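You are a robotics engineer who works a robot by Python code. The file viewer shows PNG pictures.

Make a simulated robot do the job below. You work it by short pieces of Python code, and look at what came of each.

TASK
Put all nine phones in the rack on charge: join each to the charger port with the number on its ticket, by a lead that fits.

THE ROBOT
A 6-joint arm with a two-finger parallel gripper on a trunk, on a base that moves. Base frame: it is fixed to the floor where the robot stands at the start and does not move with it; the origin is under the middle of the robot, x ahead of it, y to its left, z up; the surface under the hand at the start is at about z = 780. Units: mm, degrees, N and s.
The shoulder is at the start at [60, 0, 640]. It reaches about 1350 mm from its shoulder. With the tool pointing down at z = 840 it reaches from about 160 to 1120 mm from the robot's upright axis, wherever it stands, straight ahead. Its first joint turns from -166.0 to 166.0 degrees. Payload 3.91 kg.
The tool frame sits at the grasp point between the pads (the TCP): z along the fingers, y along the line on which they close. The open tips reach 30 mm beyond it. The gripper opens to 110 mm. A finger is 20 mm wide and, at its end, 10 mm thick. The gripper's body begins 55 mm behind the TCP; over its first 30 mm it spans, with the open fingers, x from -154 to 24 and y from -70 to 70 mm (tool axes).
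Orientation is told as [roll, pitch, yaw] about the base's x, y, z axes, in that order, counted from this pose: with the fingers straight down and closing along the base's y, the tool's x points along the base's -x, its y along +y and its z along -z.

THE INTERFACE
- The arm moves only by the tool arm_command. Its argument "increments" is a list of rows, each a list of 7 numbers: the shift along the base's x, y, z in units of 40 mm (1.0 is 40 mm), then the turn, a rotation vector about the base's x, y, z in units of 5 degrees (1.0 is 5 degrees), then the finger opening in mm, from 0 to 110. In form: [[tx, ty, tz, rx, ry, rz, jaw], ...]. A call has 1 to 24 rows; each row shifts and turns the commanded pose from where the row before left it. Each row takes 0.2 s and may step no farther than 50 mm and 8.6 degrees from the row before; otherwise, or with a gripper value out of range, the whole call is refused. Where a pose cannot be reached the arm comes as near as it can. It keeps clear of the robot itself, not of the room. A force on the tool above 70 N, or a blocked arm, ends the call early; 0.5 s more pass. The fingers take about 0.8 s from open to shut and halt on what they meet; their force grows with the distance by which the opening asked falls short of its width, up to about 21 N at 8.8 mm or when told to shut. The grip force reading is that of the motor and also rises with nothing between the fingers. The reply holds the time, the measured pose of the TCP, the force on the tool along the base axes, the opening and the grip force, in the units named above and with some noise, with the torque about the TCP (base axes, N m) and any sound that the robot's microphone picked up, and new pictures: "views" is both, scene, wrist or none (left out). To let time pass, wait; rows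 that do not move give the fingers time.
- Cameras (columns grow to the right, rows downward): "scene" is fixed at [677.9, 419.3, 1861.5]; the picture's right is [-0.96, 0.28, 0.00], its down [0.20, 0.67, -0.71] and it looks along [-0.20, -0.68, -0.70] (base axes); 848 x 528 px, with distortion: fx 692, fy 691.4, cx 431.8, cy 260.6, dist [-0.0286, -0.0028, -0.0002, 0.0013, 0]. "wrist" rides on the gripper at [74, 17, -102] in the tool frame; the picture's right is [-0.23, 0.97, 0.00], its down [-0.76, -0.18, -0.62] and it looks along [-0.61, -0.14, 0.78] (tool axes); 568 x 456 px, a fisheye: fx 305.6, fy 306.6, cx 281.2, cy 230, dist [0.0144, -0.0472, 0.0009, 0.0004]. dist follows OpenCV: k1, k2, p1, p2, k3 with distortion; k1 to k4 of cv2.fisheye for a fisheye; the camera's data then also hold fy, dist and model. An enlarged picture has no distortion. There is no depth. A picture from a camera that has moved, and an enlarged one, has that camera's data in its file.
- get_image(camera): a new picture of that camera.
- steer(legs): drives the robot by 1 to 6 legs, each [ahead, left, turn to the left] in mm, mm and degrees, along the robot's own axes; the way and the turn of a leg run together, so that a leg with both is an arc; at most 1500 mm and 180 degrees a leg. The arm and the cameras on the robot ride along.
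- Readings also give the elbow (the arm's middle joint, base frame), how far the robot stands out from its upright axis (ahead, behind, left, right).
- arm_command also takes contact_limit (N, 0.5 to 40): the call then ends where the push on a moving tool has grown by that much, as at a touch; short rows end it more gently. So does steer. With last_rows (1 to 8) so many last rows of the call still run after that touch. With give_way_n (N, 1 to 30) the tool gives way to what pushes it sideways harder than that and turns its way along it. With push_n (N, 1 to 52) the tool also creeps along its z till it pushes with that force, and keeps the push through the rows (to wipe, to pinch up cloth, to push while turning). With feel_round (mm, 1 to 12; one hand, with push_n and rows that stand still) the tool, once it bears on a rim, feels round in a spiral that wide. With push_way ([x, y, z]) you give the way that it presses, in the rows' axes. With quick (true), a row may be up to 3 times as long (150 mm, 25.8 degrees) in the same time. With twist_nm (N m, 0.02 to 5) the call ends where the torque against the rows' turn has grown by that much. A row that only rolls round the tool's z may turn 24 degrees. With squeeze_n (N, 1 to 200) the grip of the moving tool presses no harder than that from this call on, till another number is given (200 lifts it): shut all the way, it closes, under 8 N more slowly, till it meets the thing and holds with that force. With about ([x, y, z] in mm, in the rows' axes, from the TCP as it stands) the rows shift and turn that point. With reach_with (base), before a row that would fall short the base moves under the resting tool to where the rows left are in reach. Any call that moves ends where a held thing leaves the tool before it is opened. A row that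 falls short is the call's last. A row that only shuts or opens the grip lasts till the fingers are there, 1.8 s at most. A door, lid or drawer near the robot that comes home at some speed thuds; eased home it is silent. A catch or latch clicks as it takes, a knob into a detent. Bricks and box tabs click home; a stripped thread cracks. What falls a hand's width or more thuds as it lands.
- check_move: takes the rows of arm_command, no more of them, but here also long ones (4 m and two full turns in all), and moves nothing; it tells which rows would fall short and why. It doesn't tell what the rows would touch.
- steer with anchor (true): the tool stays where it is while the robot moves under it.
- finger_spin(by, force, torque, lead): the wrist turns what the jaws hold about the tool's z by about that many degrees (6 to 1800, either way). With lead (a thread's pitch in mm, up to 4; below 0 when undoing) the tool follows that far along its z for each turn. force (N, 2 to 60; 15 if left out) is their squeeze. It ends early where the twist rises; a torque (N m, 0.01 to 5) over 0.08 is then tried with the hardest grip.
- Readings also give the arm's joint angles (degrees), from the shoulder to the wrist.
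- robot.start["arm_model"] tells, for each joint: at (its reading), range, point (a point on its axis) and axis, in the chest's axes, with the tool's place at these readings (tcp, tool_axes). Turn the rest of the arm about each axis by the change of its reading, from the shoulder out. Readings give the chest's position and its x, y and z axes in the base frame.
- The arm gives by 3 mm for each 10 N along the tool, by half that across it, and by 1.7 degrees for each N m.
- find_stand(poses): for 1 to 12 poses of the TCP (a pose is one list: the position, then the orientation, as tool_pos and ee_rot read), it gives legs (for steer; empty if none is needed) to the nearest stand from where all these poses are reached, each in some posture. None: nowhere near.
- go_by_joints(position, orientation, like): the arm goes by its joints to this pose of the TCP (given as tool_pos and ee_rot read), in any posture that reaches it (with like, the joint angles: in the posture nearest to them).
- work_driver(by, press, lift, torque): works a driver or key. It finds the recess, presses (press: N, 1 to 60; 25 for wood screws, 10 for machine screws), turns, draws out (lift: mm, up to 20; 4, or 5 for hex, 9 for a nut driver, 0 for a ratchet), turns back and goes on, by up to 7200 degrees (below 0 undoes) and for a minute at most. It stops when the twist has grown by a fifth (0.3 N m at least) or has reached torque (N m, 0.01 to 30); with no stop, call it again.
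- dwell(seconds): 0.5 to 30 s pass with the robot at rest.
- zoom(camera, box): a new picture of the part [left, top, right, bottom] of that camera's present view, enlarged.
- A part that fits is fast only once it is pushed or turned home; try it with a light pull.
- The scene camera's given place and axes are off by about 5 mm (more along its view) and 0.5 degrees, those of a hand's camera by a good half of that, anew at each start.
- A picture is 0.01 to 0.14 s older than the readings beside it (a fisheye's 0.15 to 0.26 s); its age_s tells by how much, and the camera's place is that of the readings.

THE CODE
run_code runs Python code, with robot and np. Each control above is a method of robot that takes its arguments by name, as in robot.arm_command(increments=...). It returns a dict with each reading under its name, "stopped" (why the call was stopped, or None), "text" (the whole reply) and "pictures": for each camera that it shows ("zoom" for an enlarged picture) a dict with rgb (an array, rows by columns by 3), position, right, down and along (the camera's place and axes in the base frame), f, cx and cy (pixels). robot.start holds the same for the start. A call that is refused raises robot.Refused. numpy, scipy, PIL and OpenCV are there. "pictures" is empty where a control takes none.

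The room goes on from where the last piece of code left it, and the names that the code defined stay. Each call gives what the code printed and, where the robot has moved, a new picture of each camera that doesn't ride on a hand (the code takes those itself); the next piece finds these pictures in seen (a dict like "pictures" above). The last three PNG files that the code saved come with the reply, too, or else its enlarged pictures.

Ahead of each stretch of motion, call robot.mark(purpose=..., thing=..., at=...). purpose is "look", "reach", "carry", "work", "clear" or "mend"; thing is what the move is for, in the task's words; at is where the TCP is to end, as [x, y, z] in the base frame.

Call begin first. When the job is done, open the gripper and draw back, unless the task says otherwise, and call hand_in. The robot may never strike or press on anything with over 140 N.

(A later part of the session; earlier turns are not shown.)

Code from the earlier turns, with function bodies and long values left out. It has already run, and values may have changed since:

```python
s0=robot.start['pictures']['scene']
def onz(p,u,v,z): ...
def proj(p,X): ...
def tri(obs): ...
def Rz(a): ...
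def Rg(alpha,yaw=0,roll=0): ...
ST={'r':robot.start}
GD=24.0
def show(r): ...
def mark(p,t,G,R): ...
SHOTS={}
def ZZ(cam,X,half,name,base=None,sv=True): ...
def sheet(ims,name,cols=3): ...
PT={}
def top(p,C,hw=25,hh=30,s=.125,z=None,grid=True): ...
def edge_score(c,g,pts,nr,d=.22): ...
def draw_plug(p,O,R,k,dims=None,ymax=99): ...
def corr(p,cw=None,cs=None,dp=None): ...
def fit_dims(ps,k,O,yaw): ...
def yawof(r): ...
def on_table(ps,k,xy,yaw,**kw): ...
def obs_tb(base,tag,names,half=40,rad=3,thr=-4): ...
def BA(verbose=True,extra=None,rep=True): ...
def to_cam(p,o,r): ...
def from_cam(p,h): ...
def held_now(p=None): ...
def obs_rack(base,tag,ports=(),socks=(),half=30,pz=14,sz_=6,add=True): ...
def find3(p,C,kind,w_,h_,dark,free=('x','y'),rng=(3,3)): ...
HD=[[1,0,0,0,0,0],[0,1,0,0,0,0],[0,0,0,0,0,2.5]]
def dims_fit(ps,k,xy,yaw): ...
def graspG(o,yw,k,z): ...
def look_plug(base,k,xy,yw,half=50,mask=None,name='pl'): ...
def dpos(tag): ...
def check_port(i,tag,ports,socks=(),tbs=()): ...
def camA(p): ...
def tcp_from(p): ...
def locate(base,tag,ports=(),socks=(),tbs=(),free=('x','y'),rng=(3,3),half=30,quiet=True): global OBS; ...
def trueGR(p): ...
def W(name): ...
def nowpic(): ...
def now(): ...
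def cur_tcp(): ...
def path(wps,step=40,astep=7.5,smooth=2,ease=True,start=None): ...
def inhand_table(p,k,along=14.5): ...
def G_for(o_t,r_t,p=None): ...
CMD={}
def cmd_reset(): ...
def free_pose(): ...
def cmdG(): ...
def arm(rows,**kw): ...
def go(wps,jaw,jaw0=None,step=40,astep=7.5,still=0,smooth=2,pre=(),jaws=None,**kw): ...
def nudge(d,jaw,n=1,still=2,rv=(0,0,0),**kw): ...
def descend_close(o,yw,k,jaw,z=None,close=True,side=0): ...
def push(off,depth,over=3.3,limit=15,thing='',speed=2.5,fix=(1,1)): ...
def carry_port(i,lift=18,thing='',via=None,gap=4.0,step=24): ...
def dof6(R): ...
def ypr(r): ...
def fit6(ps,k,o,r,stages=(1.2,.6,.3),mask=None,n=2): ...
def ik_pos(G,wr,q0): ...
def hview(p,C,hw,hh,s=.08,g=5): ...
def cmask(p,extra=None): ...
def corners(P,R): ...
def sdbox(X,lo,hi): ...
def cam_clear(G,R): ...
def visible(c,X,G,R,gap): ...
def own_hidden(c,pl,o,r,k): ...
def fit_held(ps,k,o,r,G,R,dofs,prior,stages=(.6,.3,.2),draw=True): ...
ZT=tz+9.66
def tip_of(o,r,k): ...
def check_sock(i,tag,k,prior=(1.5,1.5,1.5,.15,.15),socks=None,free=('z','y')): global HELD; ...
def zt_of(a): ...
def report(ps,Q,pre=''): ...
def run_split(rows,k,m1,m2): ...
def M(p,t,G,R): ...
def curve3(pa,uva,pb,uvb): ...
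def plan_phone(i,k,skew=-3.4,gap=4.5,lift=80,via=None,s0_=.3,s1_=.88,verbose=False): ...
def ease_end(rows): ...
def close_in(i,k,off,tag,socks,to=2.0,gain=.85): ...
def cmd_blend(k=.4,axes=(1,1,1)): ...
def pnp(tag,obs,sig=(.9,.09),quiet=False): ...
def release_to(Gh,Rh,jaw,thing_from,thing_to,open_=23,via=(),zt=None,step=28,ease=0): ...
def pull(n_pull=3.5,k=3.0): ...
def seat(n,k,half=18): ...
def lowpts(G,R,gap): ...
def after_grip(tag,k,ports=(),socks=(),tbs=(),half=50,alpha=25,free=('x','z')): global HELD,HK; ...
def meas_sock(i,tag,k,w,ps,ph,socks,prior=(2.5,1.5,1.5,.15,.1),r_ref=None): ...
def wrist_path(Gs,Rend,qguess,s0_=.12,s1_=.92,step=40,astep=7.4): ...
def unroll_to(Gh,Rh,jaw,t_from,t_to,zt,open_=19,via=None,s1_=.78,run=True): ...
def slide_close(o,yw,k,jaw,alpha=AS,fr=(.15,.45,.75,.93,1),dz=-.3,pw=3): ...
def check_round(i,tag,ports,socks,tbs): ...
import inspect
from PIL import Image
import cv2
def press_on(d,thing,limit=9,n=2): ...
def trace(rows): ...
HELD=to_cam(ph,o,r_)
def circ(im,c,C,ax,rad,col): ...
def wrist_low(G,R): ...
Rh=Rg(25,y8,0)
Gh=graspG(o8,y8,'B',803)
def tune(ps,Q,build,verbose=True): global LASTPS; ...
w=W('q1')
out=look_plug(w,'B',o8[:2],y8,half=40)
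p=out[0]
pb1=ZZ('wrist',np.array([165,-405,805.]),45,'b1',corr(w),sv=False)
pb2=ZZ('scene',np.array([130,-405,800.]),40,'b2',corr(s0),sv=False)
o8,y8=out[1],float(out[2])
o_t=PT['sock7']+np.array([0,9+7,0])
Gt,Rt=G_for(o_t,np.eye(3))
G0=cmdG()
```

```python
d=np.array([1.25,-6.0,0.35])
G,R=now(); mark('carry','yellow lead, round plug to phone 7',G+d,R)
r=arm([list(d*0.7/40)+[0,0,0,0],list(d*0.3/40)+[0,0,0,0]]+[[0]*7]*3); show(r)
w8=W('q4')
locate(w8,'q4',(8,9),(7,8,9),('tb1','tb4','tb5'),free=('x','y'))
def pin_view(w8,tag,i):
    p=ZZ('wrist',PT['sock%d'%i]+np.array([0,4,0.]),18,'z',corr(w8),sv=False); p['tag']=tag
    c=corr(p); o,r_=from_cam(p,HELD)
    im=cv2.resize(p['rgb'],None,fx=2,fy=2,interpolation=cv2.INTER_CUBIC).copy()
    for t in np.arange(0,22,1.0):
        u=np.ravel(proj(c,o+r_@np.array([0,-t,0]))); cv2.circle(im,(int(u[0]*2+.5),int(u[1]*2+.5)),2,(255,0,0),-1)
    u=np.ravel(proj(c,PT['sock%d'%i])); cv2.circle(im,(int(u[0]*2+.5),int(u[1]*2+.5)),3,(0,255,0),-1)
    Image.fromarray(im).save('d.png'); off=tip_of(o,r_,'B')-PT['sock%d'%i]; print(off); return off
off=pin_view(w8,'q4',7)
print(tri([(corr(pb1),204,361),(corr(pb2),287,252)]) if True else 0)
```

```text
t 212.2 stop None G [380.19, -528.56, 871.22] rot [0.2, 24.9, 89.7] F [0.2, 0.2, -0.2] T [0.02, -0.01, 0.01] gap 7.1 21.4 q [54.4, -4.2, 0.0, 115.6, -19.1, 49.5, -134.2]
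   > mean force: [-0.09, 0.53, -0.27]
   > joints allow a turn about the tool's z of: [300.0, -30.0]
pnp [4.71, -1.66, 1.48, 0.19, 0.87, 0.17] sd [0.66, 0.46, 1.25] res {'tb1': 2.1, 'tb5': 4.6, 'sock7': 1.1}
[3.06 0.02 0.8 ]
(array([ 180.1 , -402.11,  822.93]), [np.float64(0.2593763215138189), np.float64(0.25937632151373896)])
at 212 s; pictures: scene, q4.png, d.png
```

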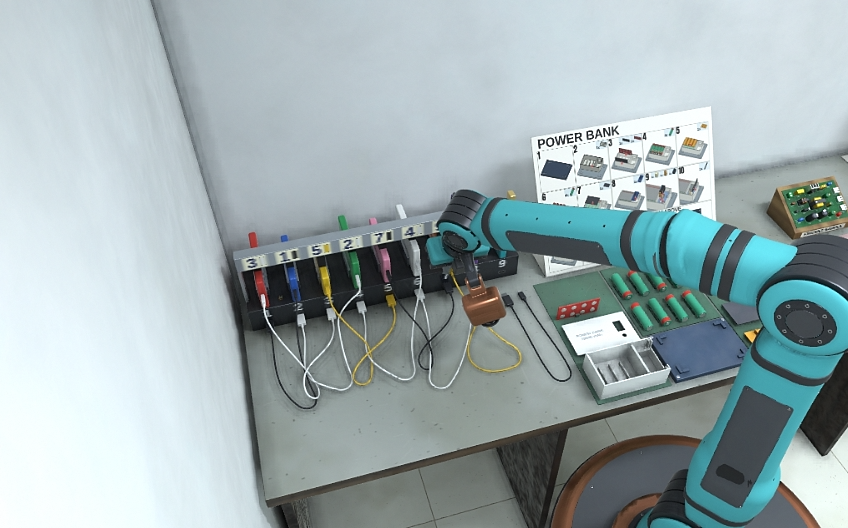

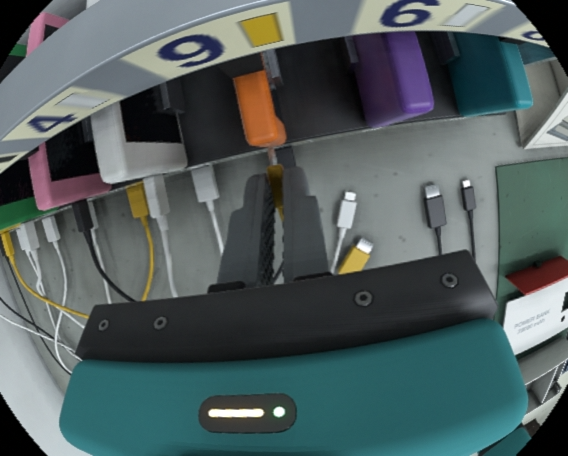

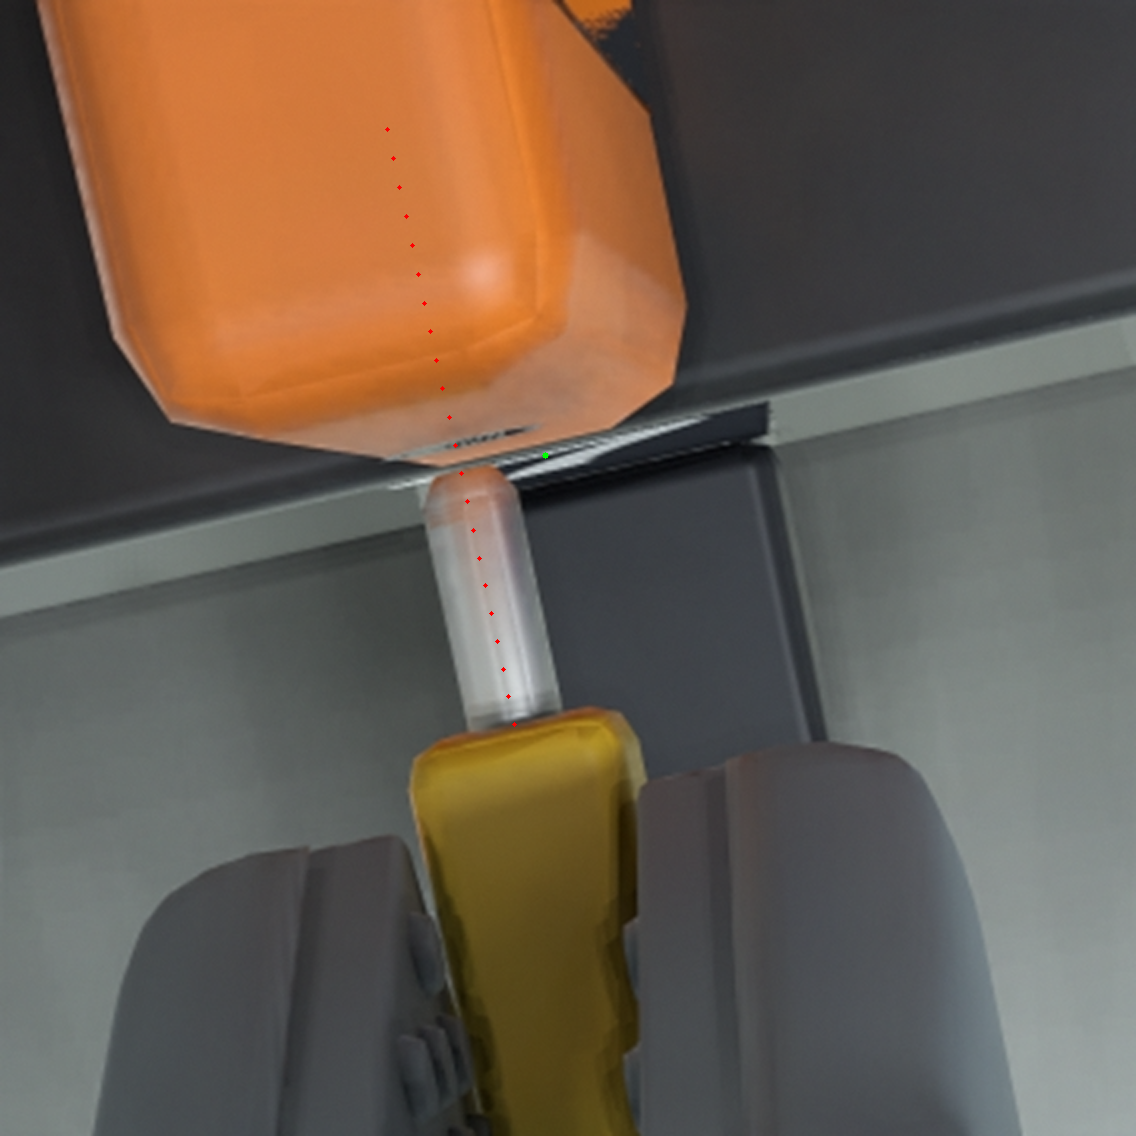

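```python
locate(w8,'q4',(),(8,),('tb1',),free=('x','y'),rng=(1.5,1.5))
print(now()[0],cmdG())
push(np.array([0.0,1.3,0.0]),9,over=3.3,limit=14,thing='yellow lead, round plug into phone 7')
```

```text
pnp [-0.55, -0.07, 0.53, 0.01, 0.0, 0.03] sd [0.32, 0.24, 0.38] res {'tb1': 0.2, 'sock8': 0.1}
[ 368.16 -527.97  867.88] [ 369.29 -528.04  868.09]
t 214.5 stop stopped in row 9: the force on the tool changed by as much as was asked; the commanded pose now lies on the row's line, as far along as the tool got G [380.66, -538.34, 872.24] rot [0.6, 24.2, 89.8] F [-1.5, 4.0, 2.5] T [0.04, 0.03, -0.02] gap 7.1 20.7 q [55.2, -3.1, 0.0, 114.3, -18.2, 50.3, -135.5]
   > mean force: [-3.75, 14.02, -1.33]
   > joints allow a turn about the tool's z of: [300.0, -30.0]
   > heard: snap
   > stopped in row 9: the force on the tool changed by as much as was asked; the commanded pose now lies on the row's line, as far along as the tool got
   went [0.91, -10.31, -0.54] needed 10.3
at 214 s; pictures: scene, 1208_zoom.png, 1209_zoom.png
```

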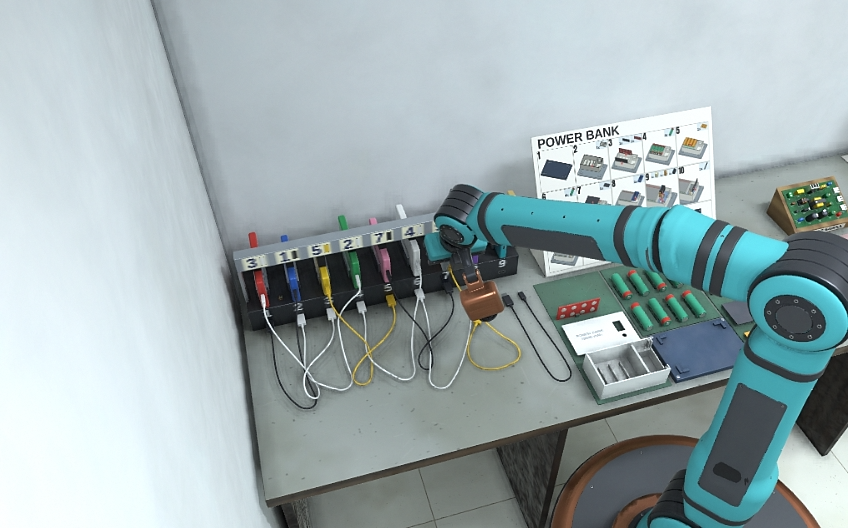

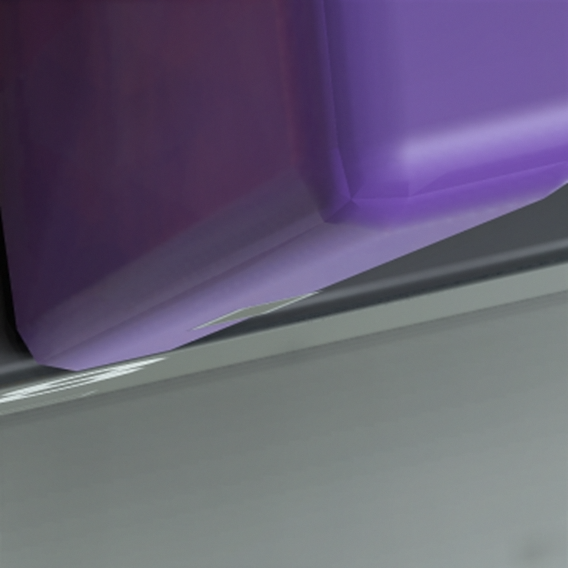

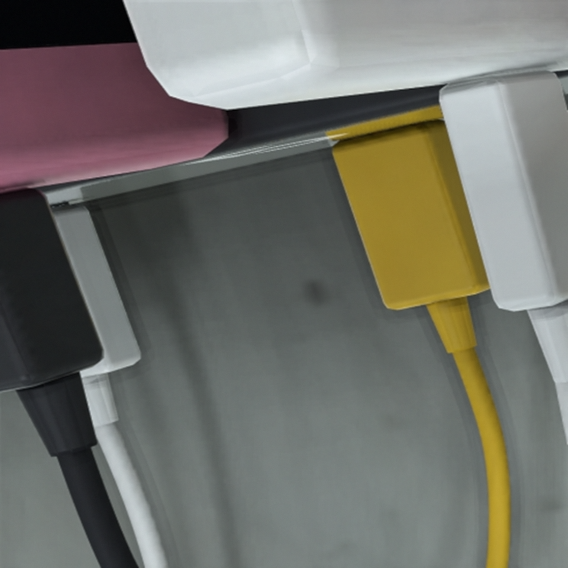

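```python
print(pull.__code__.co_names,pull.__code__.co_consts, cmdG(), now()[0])
G,R=now(); mark('work','yellow lead, round plug in phone 7: light pull',G+np.array([0,2,0]),R)
r=arm([[0,1.0/40,0,0,0,0,0],[0,0.9/40,0,0,0,0,0]]+[[0]*7]*3); show(r)
w=W('q5')
p=ZZ('wrist',PT['sock7']+np.array([0,8,0.]),30,'q5z',corr(w))
```

```text
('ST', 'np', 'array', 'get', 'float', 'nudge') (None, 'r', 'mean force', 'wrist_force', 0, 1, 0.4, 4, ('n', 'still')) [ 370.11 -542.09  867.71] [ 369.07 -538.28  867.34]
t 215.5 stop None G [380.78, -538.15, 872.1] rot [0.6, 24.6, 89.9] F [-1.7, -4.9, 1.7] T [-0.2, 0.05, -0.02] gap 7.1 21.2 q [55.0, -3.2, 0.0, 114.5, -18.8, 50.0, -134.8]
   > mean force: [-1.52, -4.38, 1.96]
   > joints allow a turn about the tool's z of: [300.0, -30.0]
at 216 s; pictures: scene, q5.png, q5z.png
```

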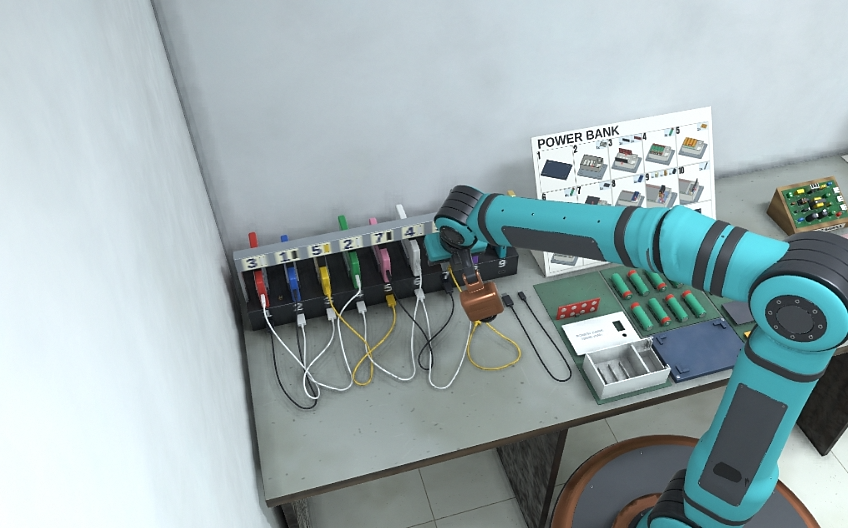

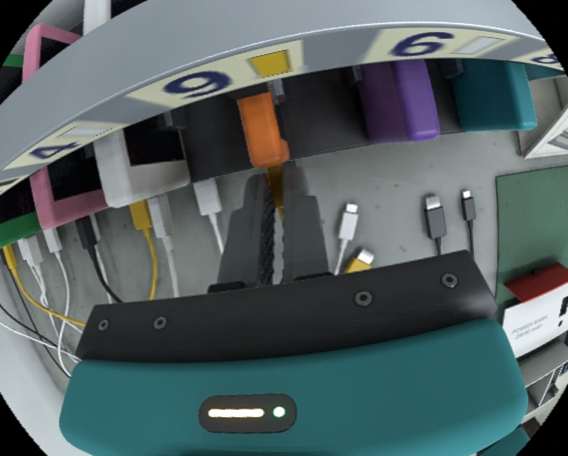

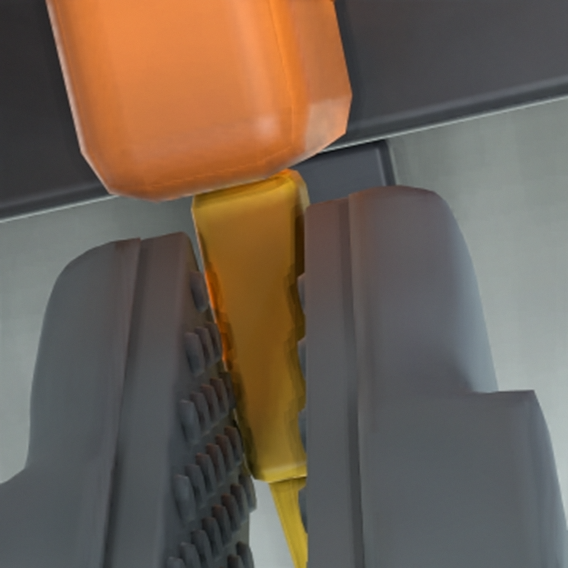

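```python
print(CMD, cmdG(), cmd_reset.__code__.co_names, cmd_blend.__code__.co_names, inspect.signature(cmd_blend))
locate(w,'q5',(),(),('tb1','tb5'),free=('x','y'))
print(now()[0], now()[1], ST['r']['ee_rot'])
p9=ZZ('scene',np.array([256,-486,783.]),26,'t2',corr(s0),sv=False); p9['tag']='t2'
res=on_table([p9],'A',(256,-494),0); print(res[:3])
Image.fromarray(draw_plug(p9,res[0],Rz(res[1]),'A')).save('d.png')
```

```text
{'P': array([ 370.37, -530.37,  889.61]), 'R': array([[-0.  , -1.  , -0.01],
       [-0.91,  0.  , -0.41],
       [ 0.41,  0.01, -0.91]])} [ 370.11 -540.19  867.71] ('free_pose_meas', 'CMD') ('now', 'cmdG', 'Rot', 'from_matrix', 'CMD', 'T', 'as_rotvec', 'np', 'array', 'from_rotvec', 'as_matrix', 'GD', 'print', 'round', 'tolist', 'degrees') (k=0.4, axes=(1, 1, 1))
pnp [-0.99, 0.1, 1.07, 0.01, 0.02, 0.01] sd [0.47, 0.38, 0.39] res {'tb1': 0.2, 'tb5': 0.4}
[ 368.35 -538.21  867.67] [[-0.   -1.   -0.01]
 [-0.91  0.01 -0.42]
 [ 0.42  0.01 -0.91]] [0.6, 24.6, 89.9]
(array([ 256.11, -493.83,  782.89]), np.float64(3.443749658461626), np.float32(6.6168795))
at 216 s; pictures: d.png
```

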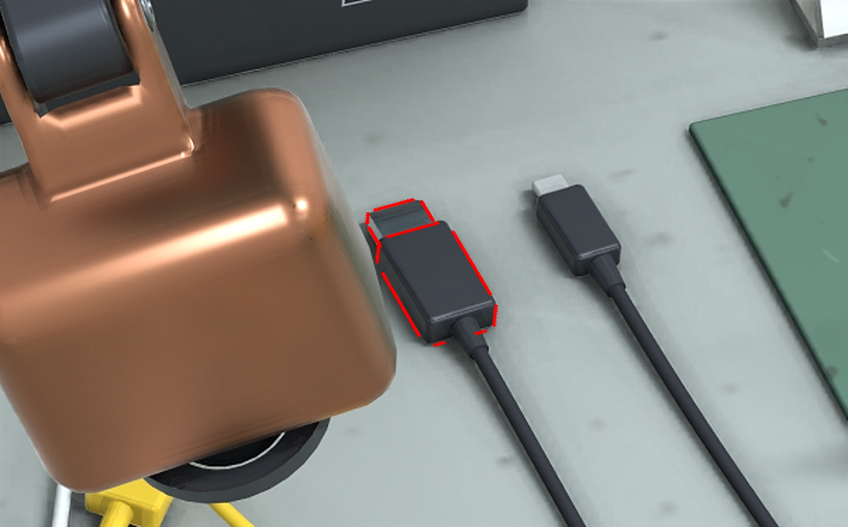

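```python
CMD['R']=Rt.copy(); CMD['P']=np.array([369.0,-536.9,867.4])-GD*Rt[:,2]
oA,yA=res[0].copy(),float(res[1])
Rh=Rg(25,yA,0); Gh=graspG(oA,yA,'A',803)
r=release_to(Gh,Rh,22,'yellow lead, round plug in phone 7','black lead, big plug for port 8',open_=14,via=[(np.array([335,-508,893.]),Rh),(np.array([275,-485,855.]),Rh)],step=32)
w=W('r1')
ims=locate(w,'r1',(8,9),(8,9),('tb4','tb5'),free=('x','z'))
print(now()[0],cmdG())
out=look_plug(w,'A',oA[:2],yA)
ps=ZZ('scene',np.array([320,-440,780.]),80,'t1',corr(s0)); ps['tag']='t1'
```

```text
t 220.2 stop None G [266.74, -479.41, 806.11] rot [0.3, 24.3, 93.4] F [0.5, 0.0, 0.5] T [0.04, -0.03, 0.01] gap 22.0 0.0 q [63.9, -11.8, 0.0, 129.9, -14.6, 40.1, -147.9]
   > mean force: [-0.2, -0.1, -0.38]
   > joints allow a turn about the tool's z of: [320.0, -20.0]
   off target [-1.75, 0.67, -1.54] [0.64, 0.3, -0.08] 10 rows
pnp [0.05, -0.48, 0.01, 0.03, -0.01, -0.01] sd [0.22, 0.18, 0.11] res {'tb4': 1.4, 'tb5': 0.9, 'port8': 0.6, 'port9': 0.1, 'sock8': 0.3}
[ 253.55 -479.1   801.48] [ 255.24 -479.35  803.  ]
plug [256.35, -493.09, 782.89] 3.7 6.5
at 220 s; pictures: scene, r1.png, t1.png
```

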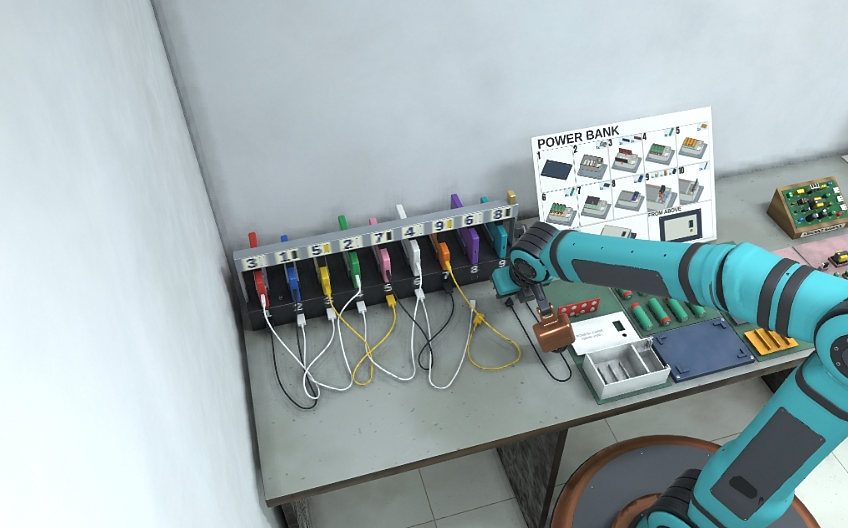

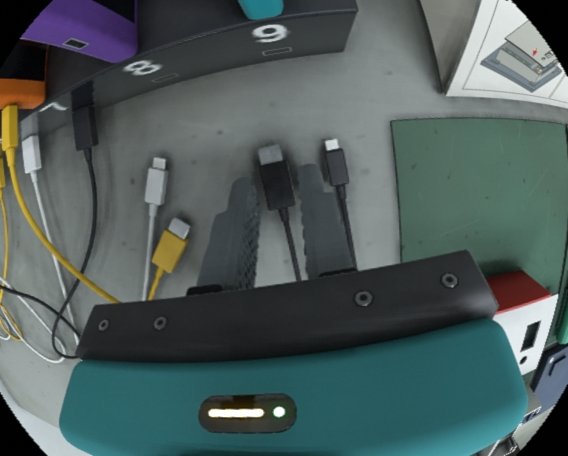

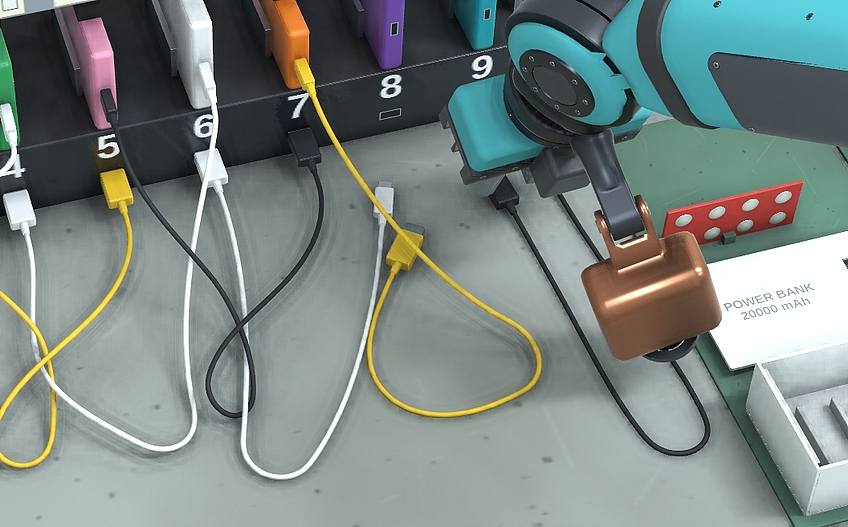

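```python
cmd_blend(0.85)
oA,yA=out[1],float(out[2])
mark('reach','black lead, big plug for port 8',graspG(oA,yA,'A',ZT-.5),Rg(25,yA,0))
descend_close(oA+np.array([0.3,0.5,0]),yA,'A',22,z=ZT-.6)
x=after_grip('r2','A',(8,9),(8,),('tb4','tb5'))
```

```text
true-cmd [-1.68, 0.26, -1.51] [0.67, 0.29, -0.09]
t 222.5 stop None G [268.12, -478.19, 792.46] rot [0.0, 24.9, 93.8] F [0.9, 0.6, 3.1] T [0.0, 0.02, -0.04] gap 14.9 21.1 q [63.7, -11.4, 0.0, 131.2, -15.1, 37.9, -147.4]
   > mean force: [0.07, -0.27, 0.59]
   > joints allow a turn about the tool's z of: [320.0, -20.0]
   off target [0.43, -0.67, -0.37]
pnp [-0.31, 0.51, 1.02, 0.05, 0.0, -0.01] sd [0.21, 0.18, 0.09] res {'tb4': 1.3, 'tb5': 1.1, 'port8': 0.5, 'port9': 0.1, 'sock8': 0.3}
above touch 0.06 Fz 0.59
on table [256.66, -492.95, 782.89] yaw 4.2 tool yaw 3.8 sc 6.9 G-o [0.25, 14.82, 5.73]
HELD [-3.83, -33.55, 153.91]
at 223 s; pictures: scene, r2.png, e.png
```

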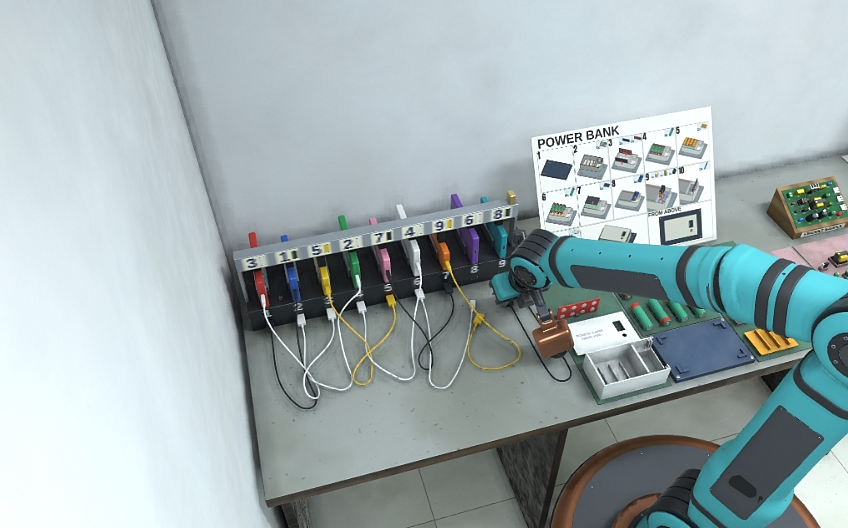

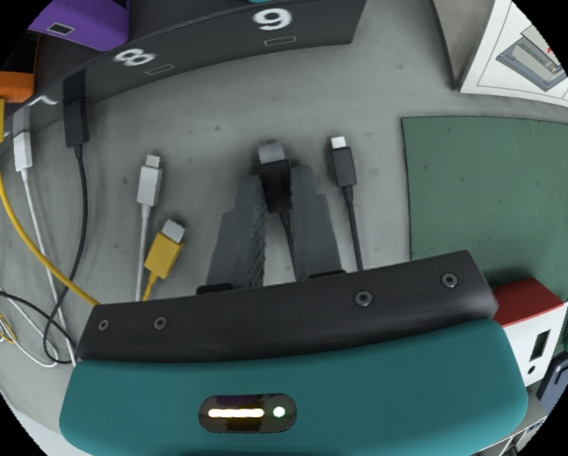

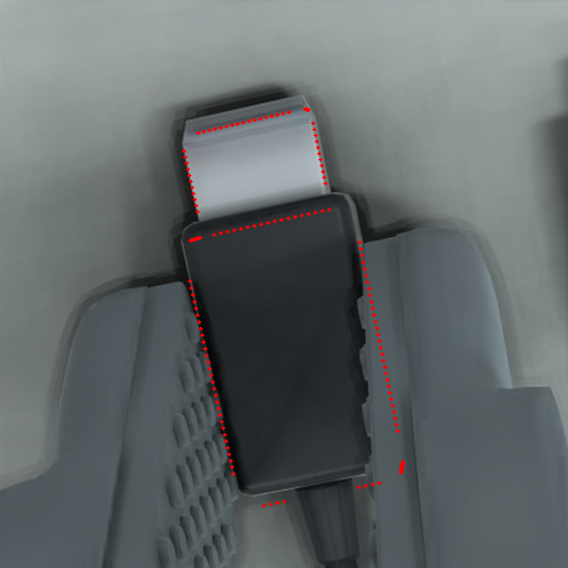

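```python
w=W('r2b'); locate(w,'r2b',(8,9),(8,),('tb4','tb5'),free=('x','z'))
p=ZZ('wrist',now()[0]+np.array([0,-8,-5.]),50,'h',corr(w),sv=False); p['tag']='r2b'
o,r_=from_cam(p,HELD); o=o+r_@np.array([0,-1.2,0])
G,R=now()
res=fit_held([p],'A',o,r_,G,R,HD,(1,0.5,0.15),stages=(0.3,0.2))
print(res[:4]); o,r_=res[0],res[1]
HELD=to_cam(p,o,r_); print(G-o)
Image.fromarray(draw_plug(p,o,r_,'A')).save('e.png')
carry_port(8,lift=16,thing='black lead, big plug to port 8',gap=5)
off,r_=check_port(8,'r3',(8,9),(7,8,9),('tb4','tb5'))
```

```text
pnp [-0.31, 0.51, 1.02, 0.05, 0.0, -0.01] sd [0.21, 0.18, 0.09] res {'tb4': 1.3, 'tb5': 1.1, 'port8': 0.5, 'port9': 0.1, 'sock8': 0.3}
(array([ 256.77, -494.27,  782.9 ]), array([[ 1.  , -0.07,  0.  ],
       [ 0.07,  1.  , -0.  ],
       [ 0.  , -0.  ,  1.  ]]), array([ 0.03, -0.13,  0.02]), np.float32(7.8903604))
[-0.93 16.13  5.72]
t 224.4 stop None G [317.72, -520.21, 807.18] rot [-0.2, 24.8, 89.6] F [-0.5, -0.2, 0.1] T [0.02, -0.03, -0.02] gap 14.9 20.9 q [60.0, -5.7, 0.0, 124.1, -18.5, 41.2, -137.7]
   > mean force: [-0.09, -0.05, -0.14]
   > joints allow a turn about the tool's z of: [310.0, -30.0]
   off target [1.95, 0.41, 1.44] [0.09, -0.21, 0.06] 9 rows
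pnp [-1.83, 0.05, -0.33, 0.07, -0.01, -0.01] sd [0.12, 0.11, 0.11] res {'port8': 0.2, 'port9': 0.7, 'sock8': 0.1, 'sock9': 0.6}
tip off [-0.01, 5.7, 1.06] rot [ 0.17 -0.22  0.08] slip [-0.21, 0.04, 0.01]
at 224 s; pictures: scene, e.png, r3.png, d.png
```

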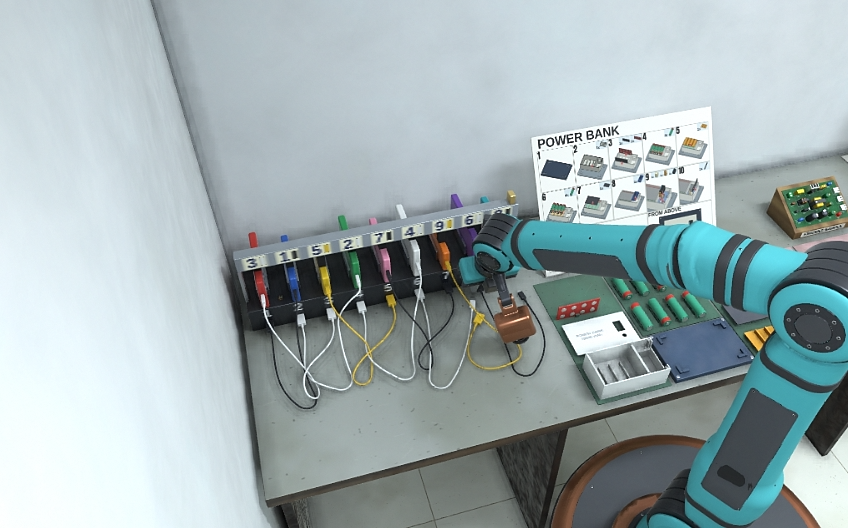

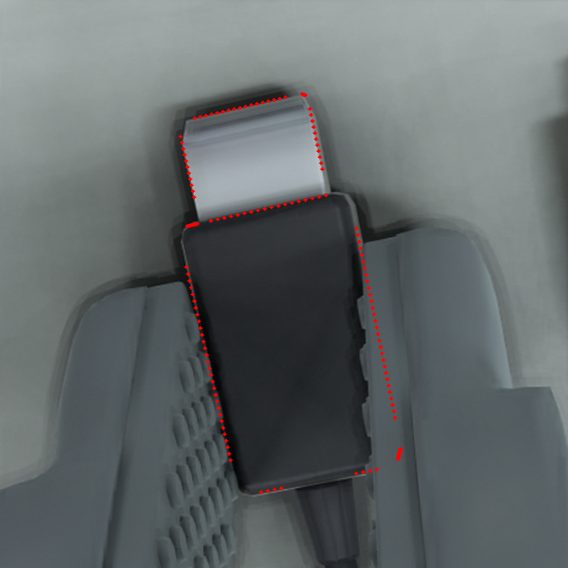

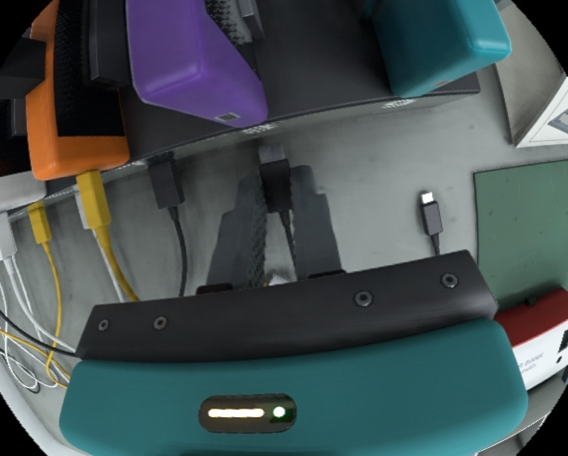

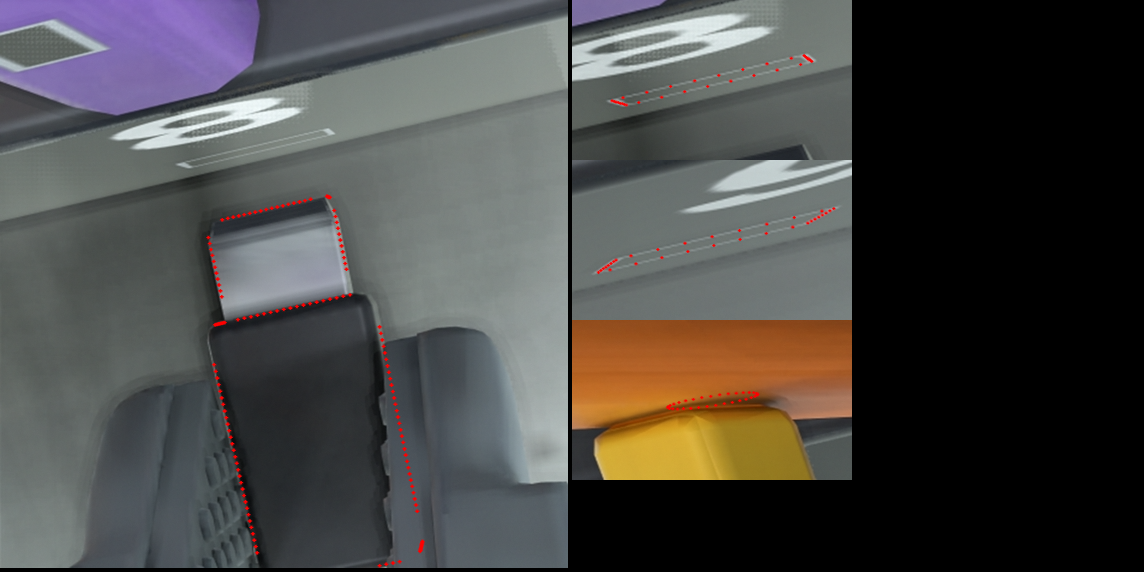

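```python
push(np.array([0.0,5.7,1.06]),9.2,over=3.6,limit=17,thing='black lead, big plug into port 8')
```

```text
t 226.8 stop None G [318.63, -536.66, 807.79] rot [0.1, 24.0, 89.7] F [0.2, 14.7, 0.4] T [0.39, -0.01, 0.06] gap 14.9 21.2 q [61.0, -4.1, 0.0, 122.5, -17.4, 41.6, -139.6]
   > mean force: [0.93, 14.3, -0.45]
   > joints allow a turn about the tool's z of: [310.0, -30.0]
   > heard: snap
   went [0.24, -15.23, -1.34] needed 14.9
at 227 s; pictures: scene
```

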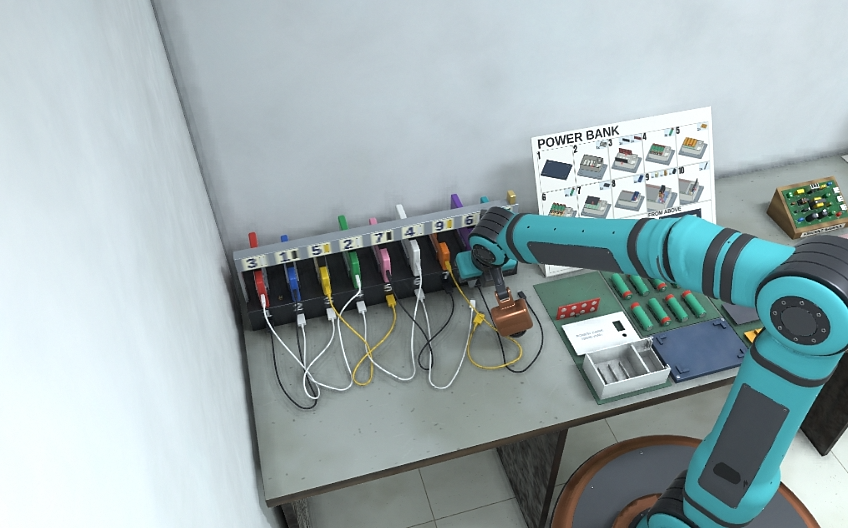

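```python
pull(3.0,3.3)
ps=ZZ('scene',np.array([320,-440,790.]),55,'t1',corr(s0)); ps['tag']='t1'
Image.fromarray(top(corr(ps),np.array([315,-440,783.]),80,80,0.16,grid=False)).save('top.png')
p8=ZZ('scene',np.array([328,-455,783.]),26,'t2',corr(s0),sv=False); p8['tag']='t2'
res=on_table([p8],'A',(322,-465),-38); print(res[:3])
Image.fromarray(draw_plug(p8,res[0],Rz(res[1]),'A')).save('d.png')
```

```text
t 227.9 stop None G [318.52, -536.48, 807.56] rot [-0.1, 24.8, 89.8] F [2.9, -2.6, -1.4] T [-0.02, -0.06, 0.11] gap 14.9 21.1 q [60.8, -4.5, 0.0, 123.0, -18.2, 40.8, -138.9]
   > mean force: [1.87, -0.32, -1.2]
   > joints allow a turn about the tool's z of: [310.0, -30.0]
   moved [-0.56, 0.82, 0.48]
(array([ 321.66, -461.42,  782.89]), np.float64(-38.91571394172897), np.float32(7.2663436))
at 228 s; pictures: scene, t1.png, top.png, d.png
```

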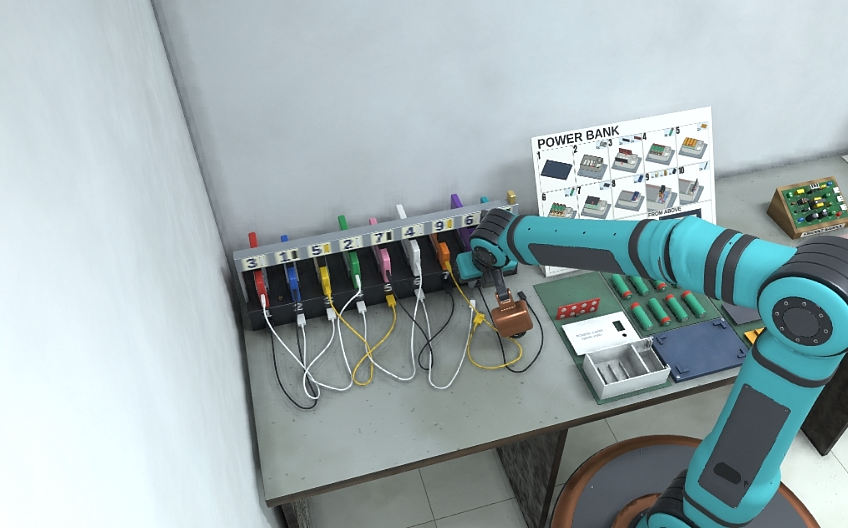

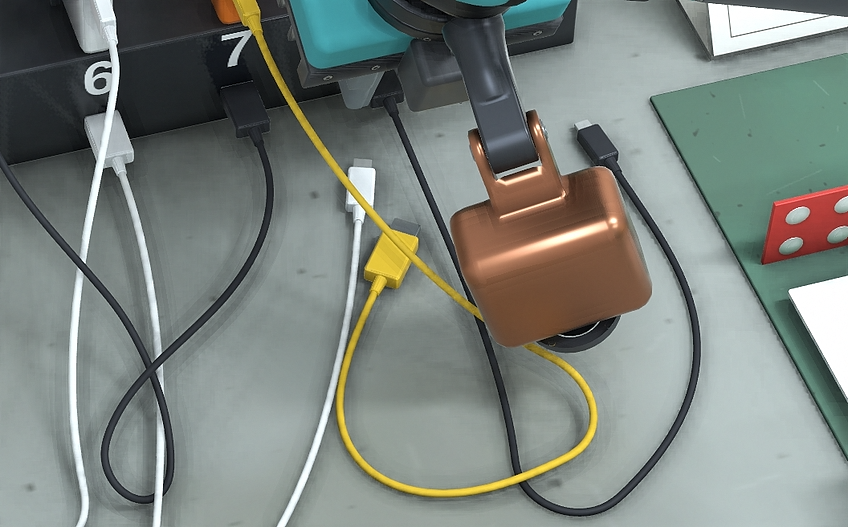

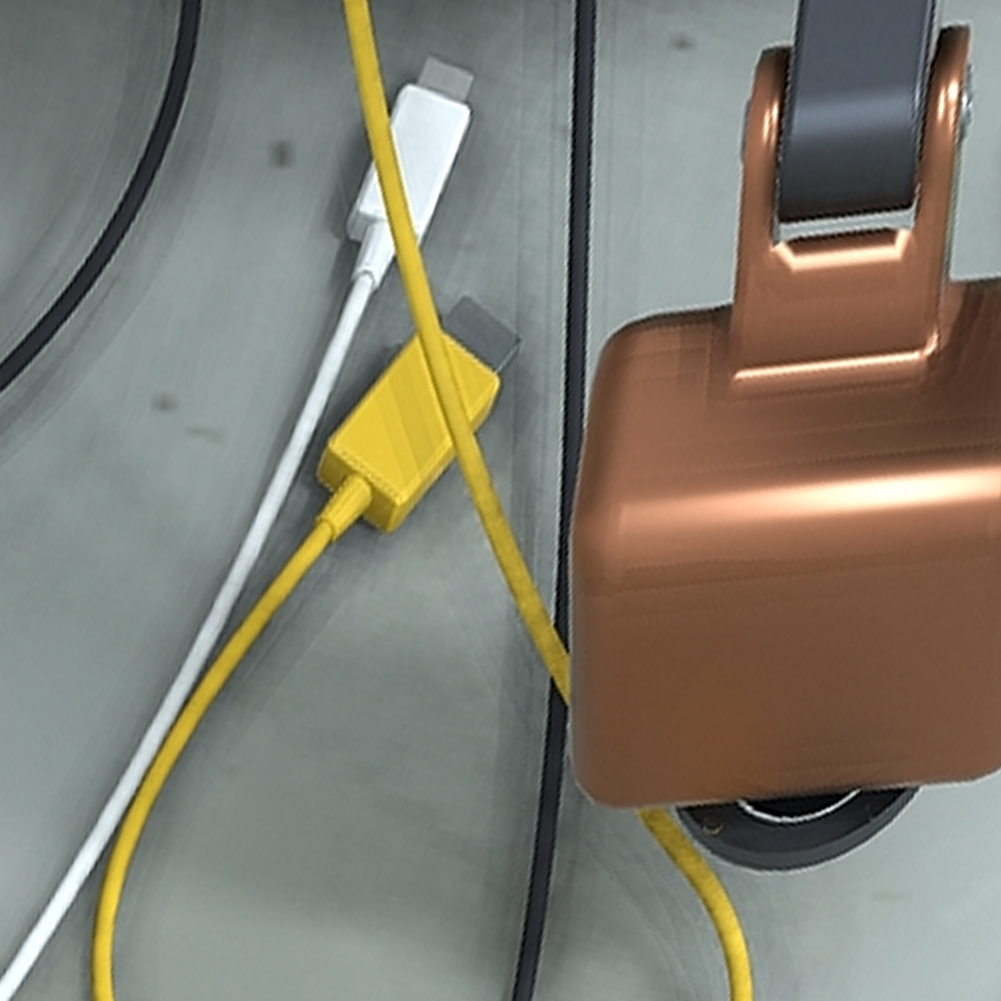

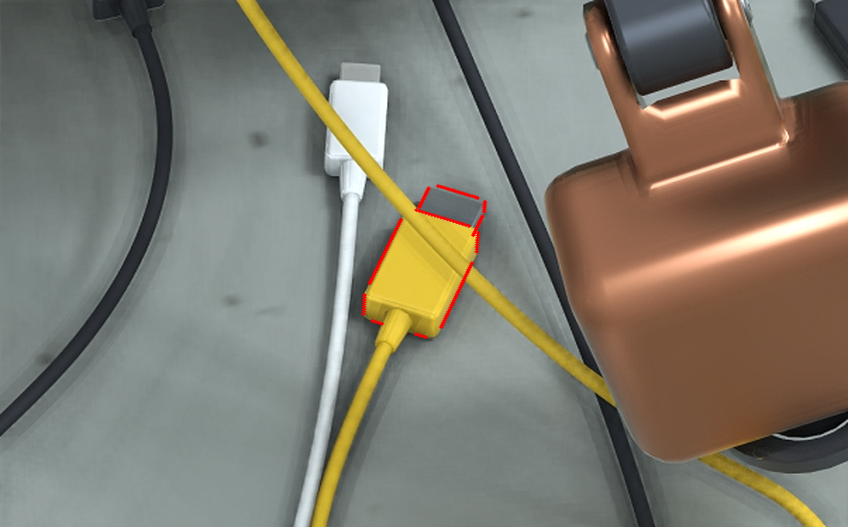

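```python
G,R=now(); mark('work','black lead, big plug in port 8: light pull',G+np.array([0,.8,0]),R)
r=arm([[0,0.8/40,0,0,0,0,0]]+[[0]*7]*3); show(r)
print([k for k in SHOTS.keys()][-12:] if isinstance(SHOTS,dict) else type(SHOTS))
wr=SHOTS['r2'] if isinstance(SHOTS,dict) and 'r2' in SHOTS else None
ysc=[(258,35),(275,75),(305,125),(345,180),(390,235),(440,283),(480,315),(540,350),(580,380),(595,415)]
if wr is not None:
    print(np.round(curve3(wr,[(3,195),(20,232),(45,265),(70,287),(95,303)],ps,ysc),1))
c=corr(ps)
for uv in ysc: print(uv,[np.round(onz(c,uv[0],uv[1],zz_),0).tolist() for zz_ in (860,840,820,800,785)])
```

```text
t 228.8 stop None G [318.5, -536.43, 807.48] rot [-0.1, 24.9, 89.7] F [2.0, -5.9, -2.1] T [-0.07, -0.07, 0.09] gap 14.9 21.3 q [60.8, -4.6, 0.0, 123.1, -18.5, 40.6, -138.7]
   > mean force: [2.33, -6.32, -2.01]
   > joints allow a turn about the tool's z of: [310.0, -30.0]
['r2b_tb4', 'r2b_tb5', 'h', 'r3', 'r3_port8', 'r3_port9', 'r3_sock7', 'r3_sock8', 'r3_sock9', 'r3_tb4', 'r3_tb5', 'r3_h']
[[ 367.9 -506.8  859.8    0.7]
 [ 365.1 -488.3  855.     1.1]
 [ 359.8 -470.3  848.2    0.4]
 [ 353.8 -456.5  841.2    0.4]
 [ 347.6 -444.5  833.5    0.3]]
(258, 35) [[368.0, -523.0, 860.0], [362.0, -542.0, 840.0], [355.0, -561.0, 820.0], [349.0, -580.0, 800.0], [345.0, -594.0, 785.0]]
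(275, 75) [[368.0, -498.0, 860.0], [362.0, -517.0, 840.0], [356.0, -535.0, 820.0], [350.0, -554.0, 800.0], [345.0, -567.0, 785.0]]
(305, 125) [[365.0, -468.0, 860.0], [359.0, -485.0, 840.0], [352.0, -503.0, 820.0], [346.0, -521.0, 800.0], [342.0, -534.0, 785.0]]
(345, 180) [[359.0, -434.0, 860.0], [352.0, -451.0, 840.0], [346.0, -468.0, 820.0], [340.0, -485.0, 800.0], [335.0, -498.0, 785.0]]
(390, 235) [[351.0, -401.0, 860.0], [344.0, -417.0, 840.0], [338.0, -433.0, 820.0], [331.0, -450.0, 800.0], [327.0, -462.0, 785.0]]
(440, 283) [[340.0, -371.0, 860.0], [334.0, -387.0, 840.0], [327.0, -403.0, 820.0], [320.0, -419.0, 800.0], [315.0, -431.0, 785.0]]
(480, 315) [[331.0, -351.0, 860.0], [324.0, -367.0, 840.0], [317.0, -382.0, 820.0], [310.0, -398.0, 800.0], [305.0, -409.0, 785.0]]
(540, 350) [[315.0, -328.0, 860.0], [308.0, -343.0, 840.0], [300.0, -358.0, 820.0], [293.0, -373.0, 800.0], [288.0, -384.0, 785.0]]
(580, 380) [[305.0, -310.0, 860.0], [298.0, -325.0, 840.0], [291.0, -339.0, 820.0], [283.0, -354.0, 800.0], [278.0, -365.0, 785.0]]
(595, 415) [[306.0, -293.0, 860.0], [299.0, -307.0, 840.0], [291.0, -321.0, 820.0], [284.0, -336.0, 800.0], [278.0, -346.0, 785.0]]
at 229 s; pictures: scene
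```

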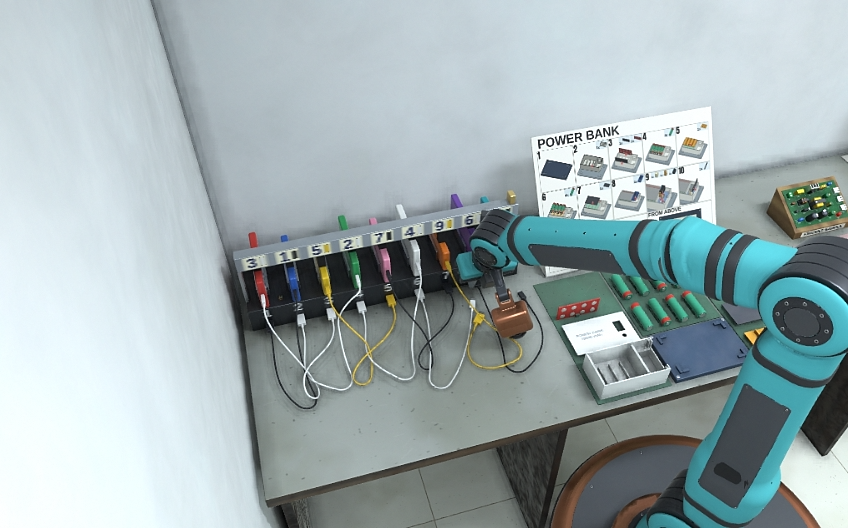

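```python
oA,yA=np.array([321.66,-461.42,782.89]),-38.9
Rh=Rg(25,yA,0); back=Rz(yA)@np.array([0,1.,0]); side=Rz(yA)@np.array([1.,0,0])
Gg=graspG(oA,yA,'A',ZT); Gl=Gg-23*back-0.5*side
Gh=Gl+np.array([0,0,19.]); print(Gg,Gl,back,side)
r=release_to(Gh,Rh,15,'black lead, big plug in port 8','yellow lead, big plug for port 9',open_=22,via=[(np.array([308,-495,833.]),Rg(25,-20,0))])
w=W('s1')
ims=locate(w,'s1',(9,),(8,9),('tb4','tb5'),free=('x','z'))
print(now()[0],cmdG())
p=ZZ('wrist',np.array([320,-465,783.]),60,'s1z',corr(w)); p['tag']='s1'
```

```text
[ 330.77 -450.14  788.55] [ 315.93 -467.72  788.55] [0.63 0.78 0.  ] [ 0.78 -0.63  0.  ]
t 233.8 stop None G [328.61, -475.13, 814.09] rot [0.1, 25.2, 51.2] F [0.3, -0.4, 0.0] T [-0.01, -0.01, -0.01] gap 15.3 0.0 q [50.9, -4.6, 0.0, 122.4, -28.7, 59.9, -87.9]
   > mean force: [0.08, 0.08, -0.44]
   > joints allow a turn about the tool's z of: [260.0, -80.0]
   off target [3.21, -0.26, 1.36] [-0.08, 0.17, 0.07] 10 rows
pnp [-0.85, -0.22, 0.17, -0.0, 0.03, -0.04] sd [0.21, 0.38, 0.29] res {'tb4': 1.0, 'tb5': 1.8, 'sock8': 0.1}
[ 318.22 -468.23  809.07] [ 315.93 -467.72  807.55]
at 234 s; pictures: scene, s1.png, s1z.png
```

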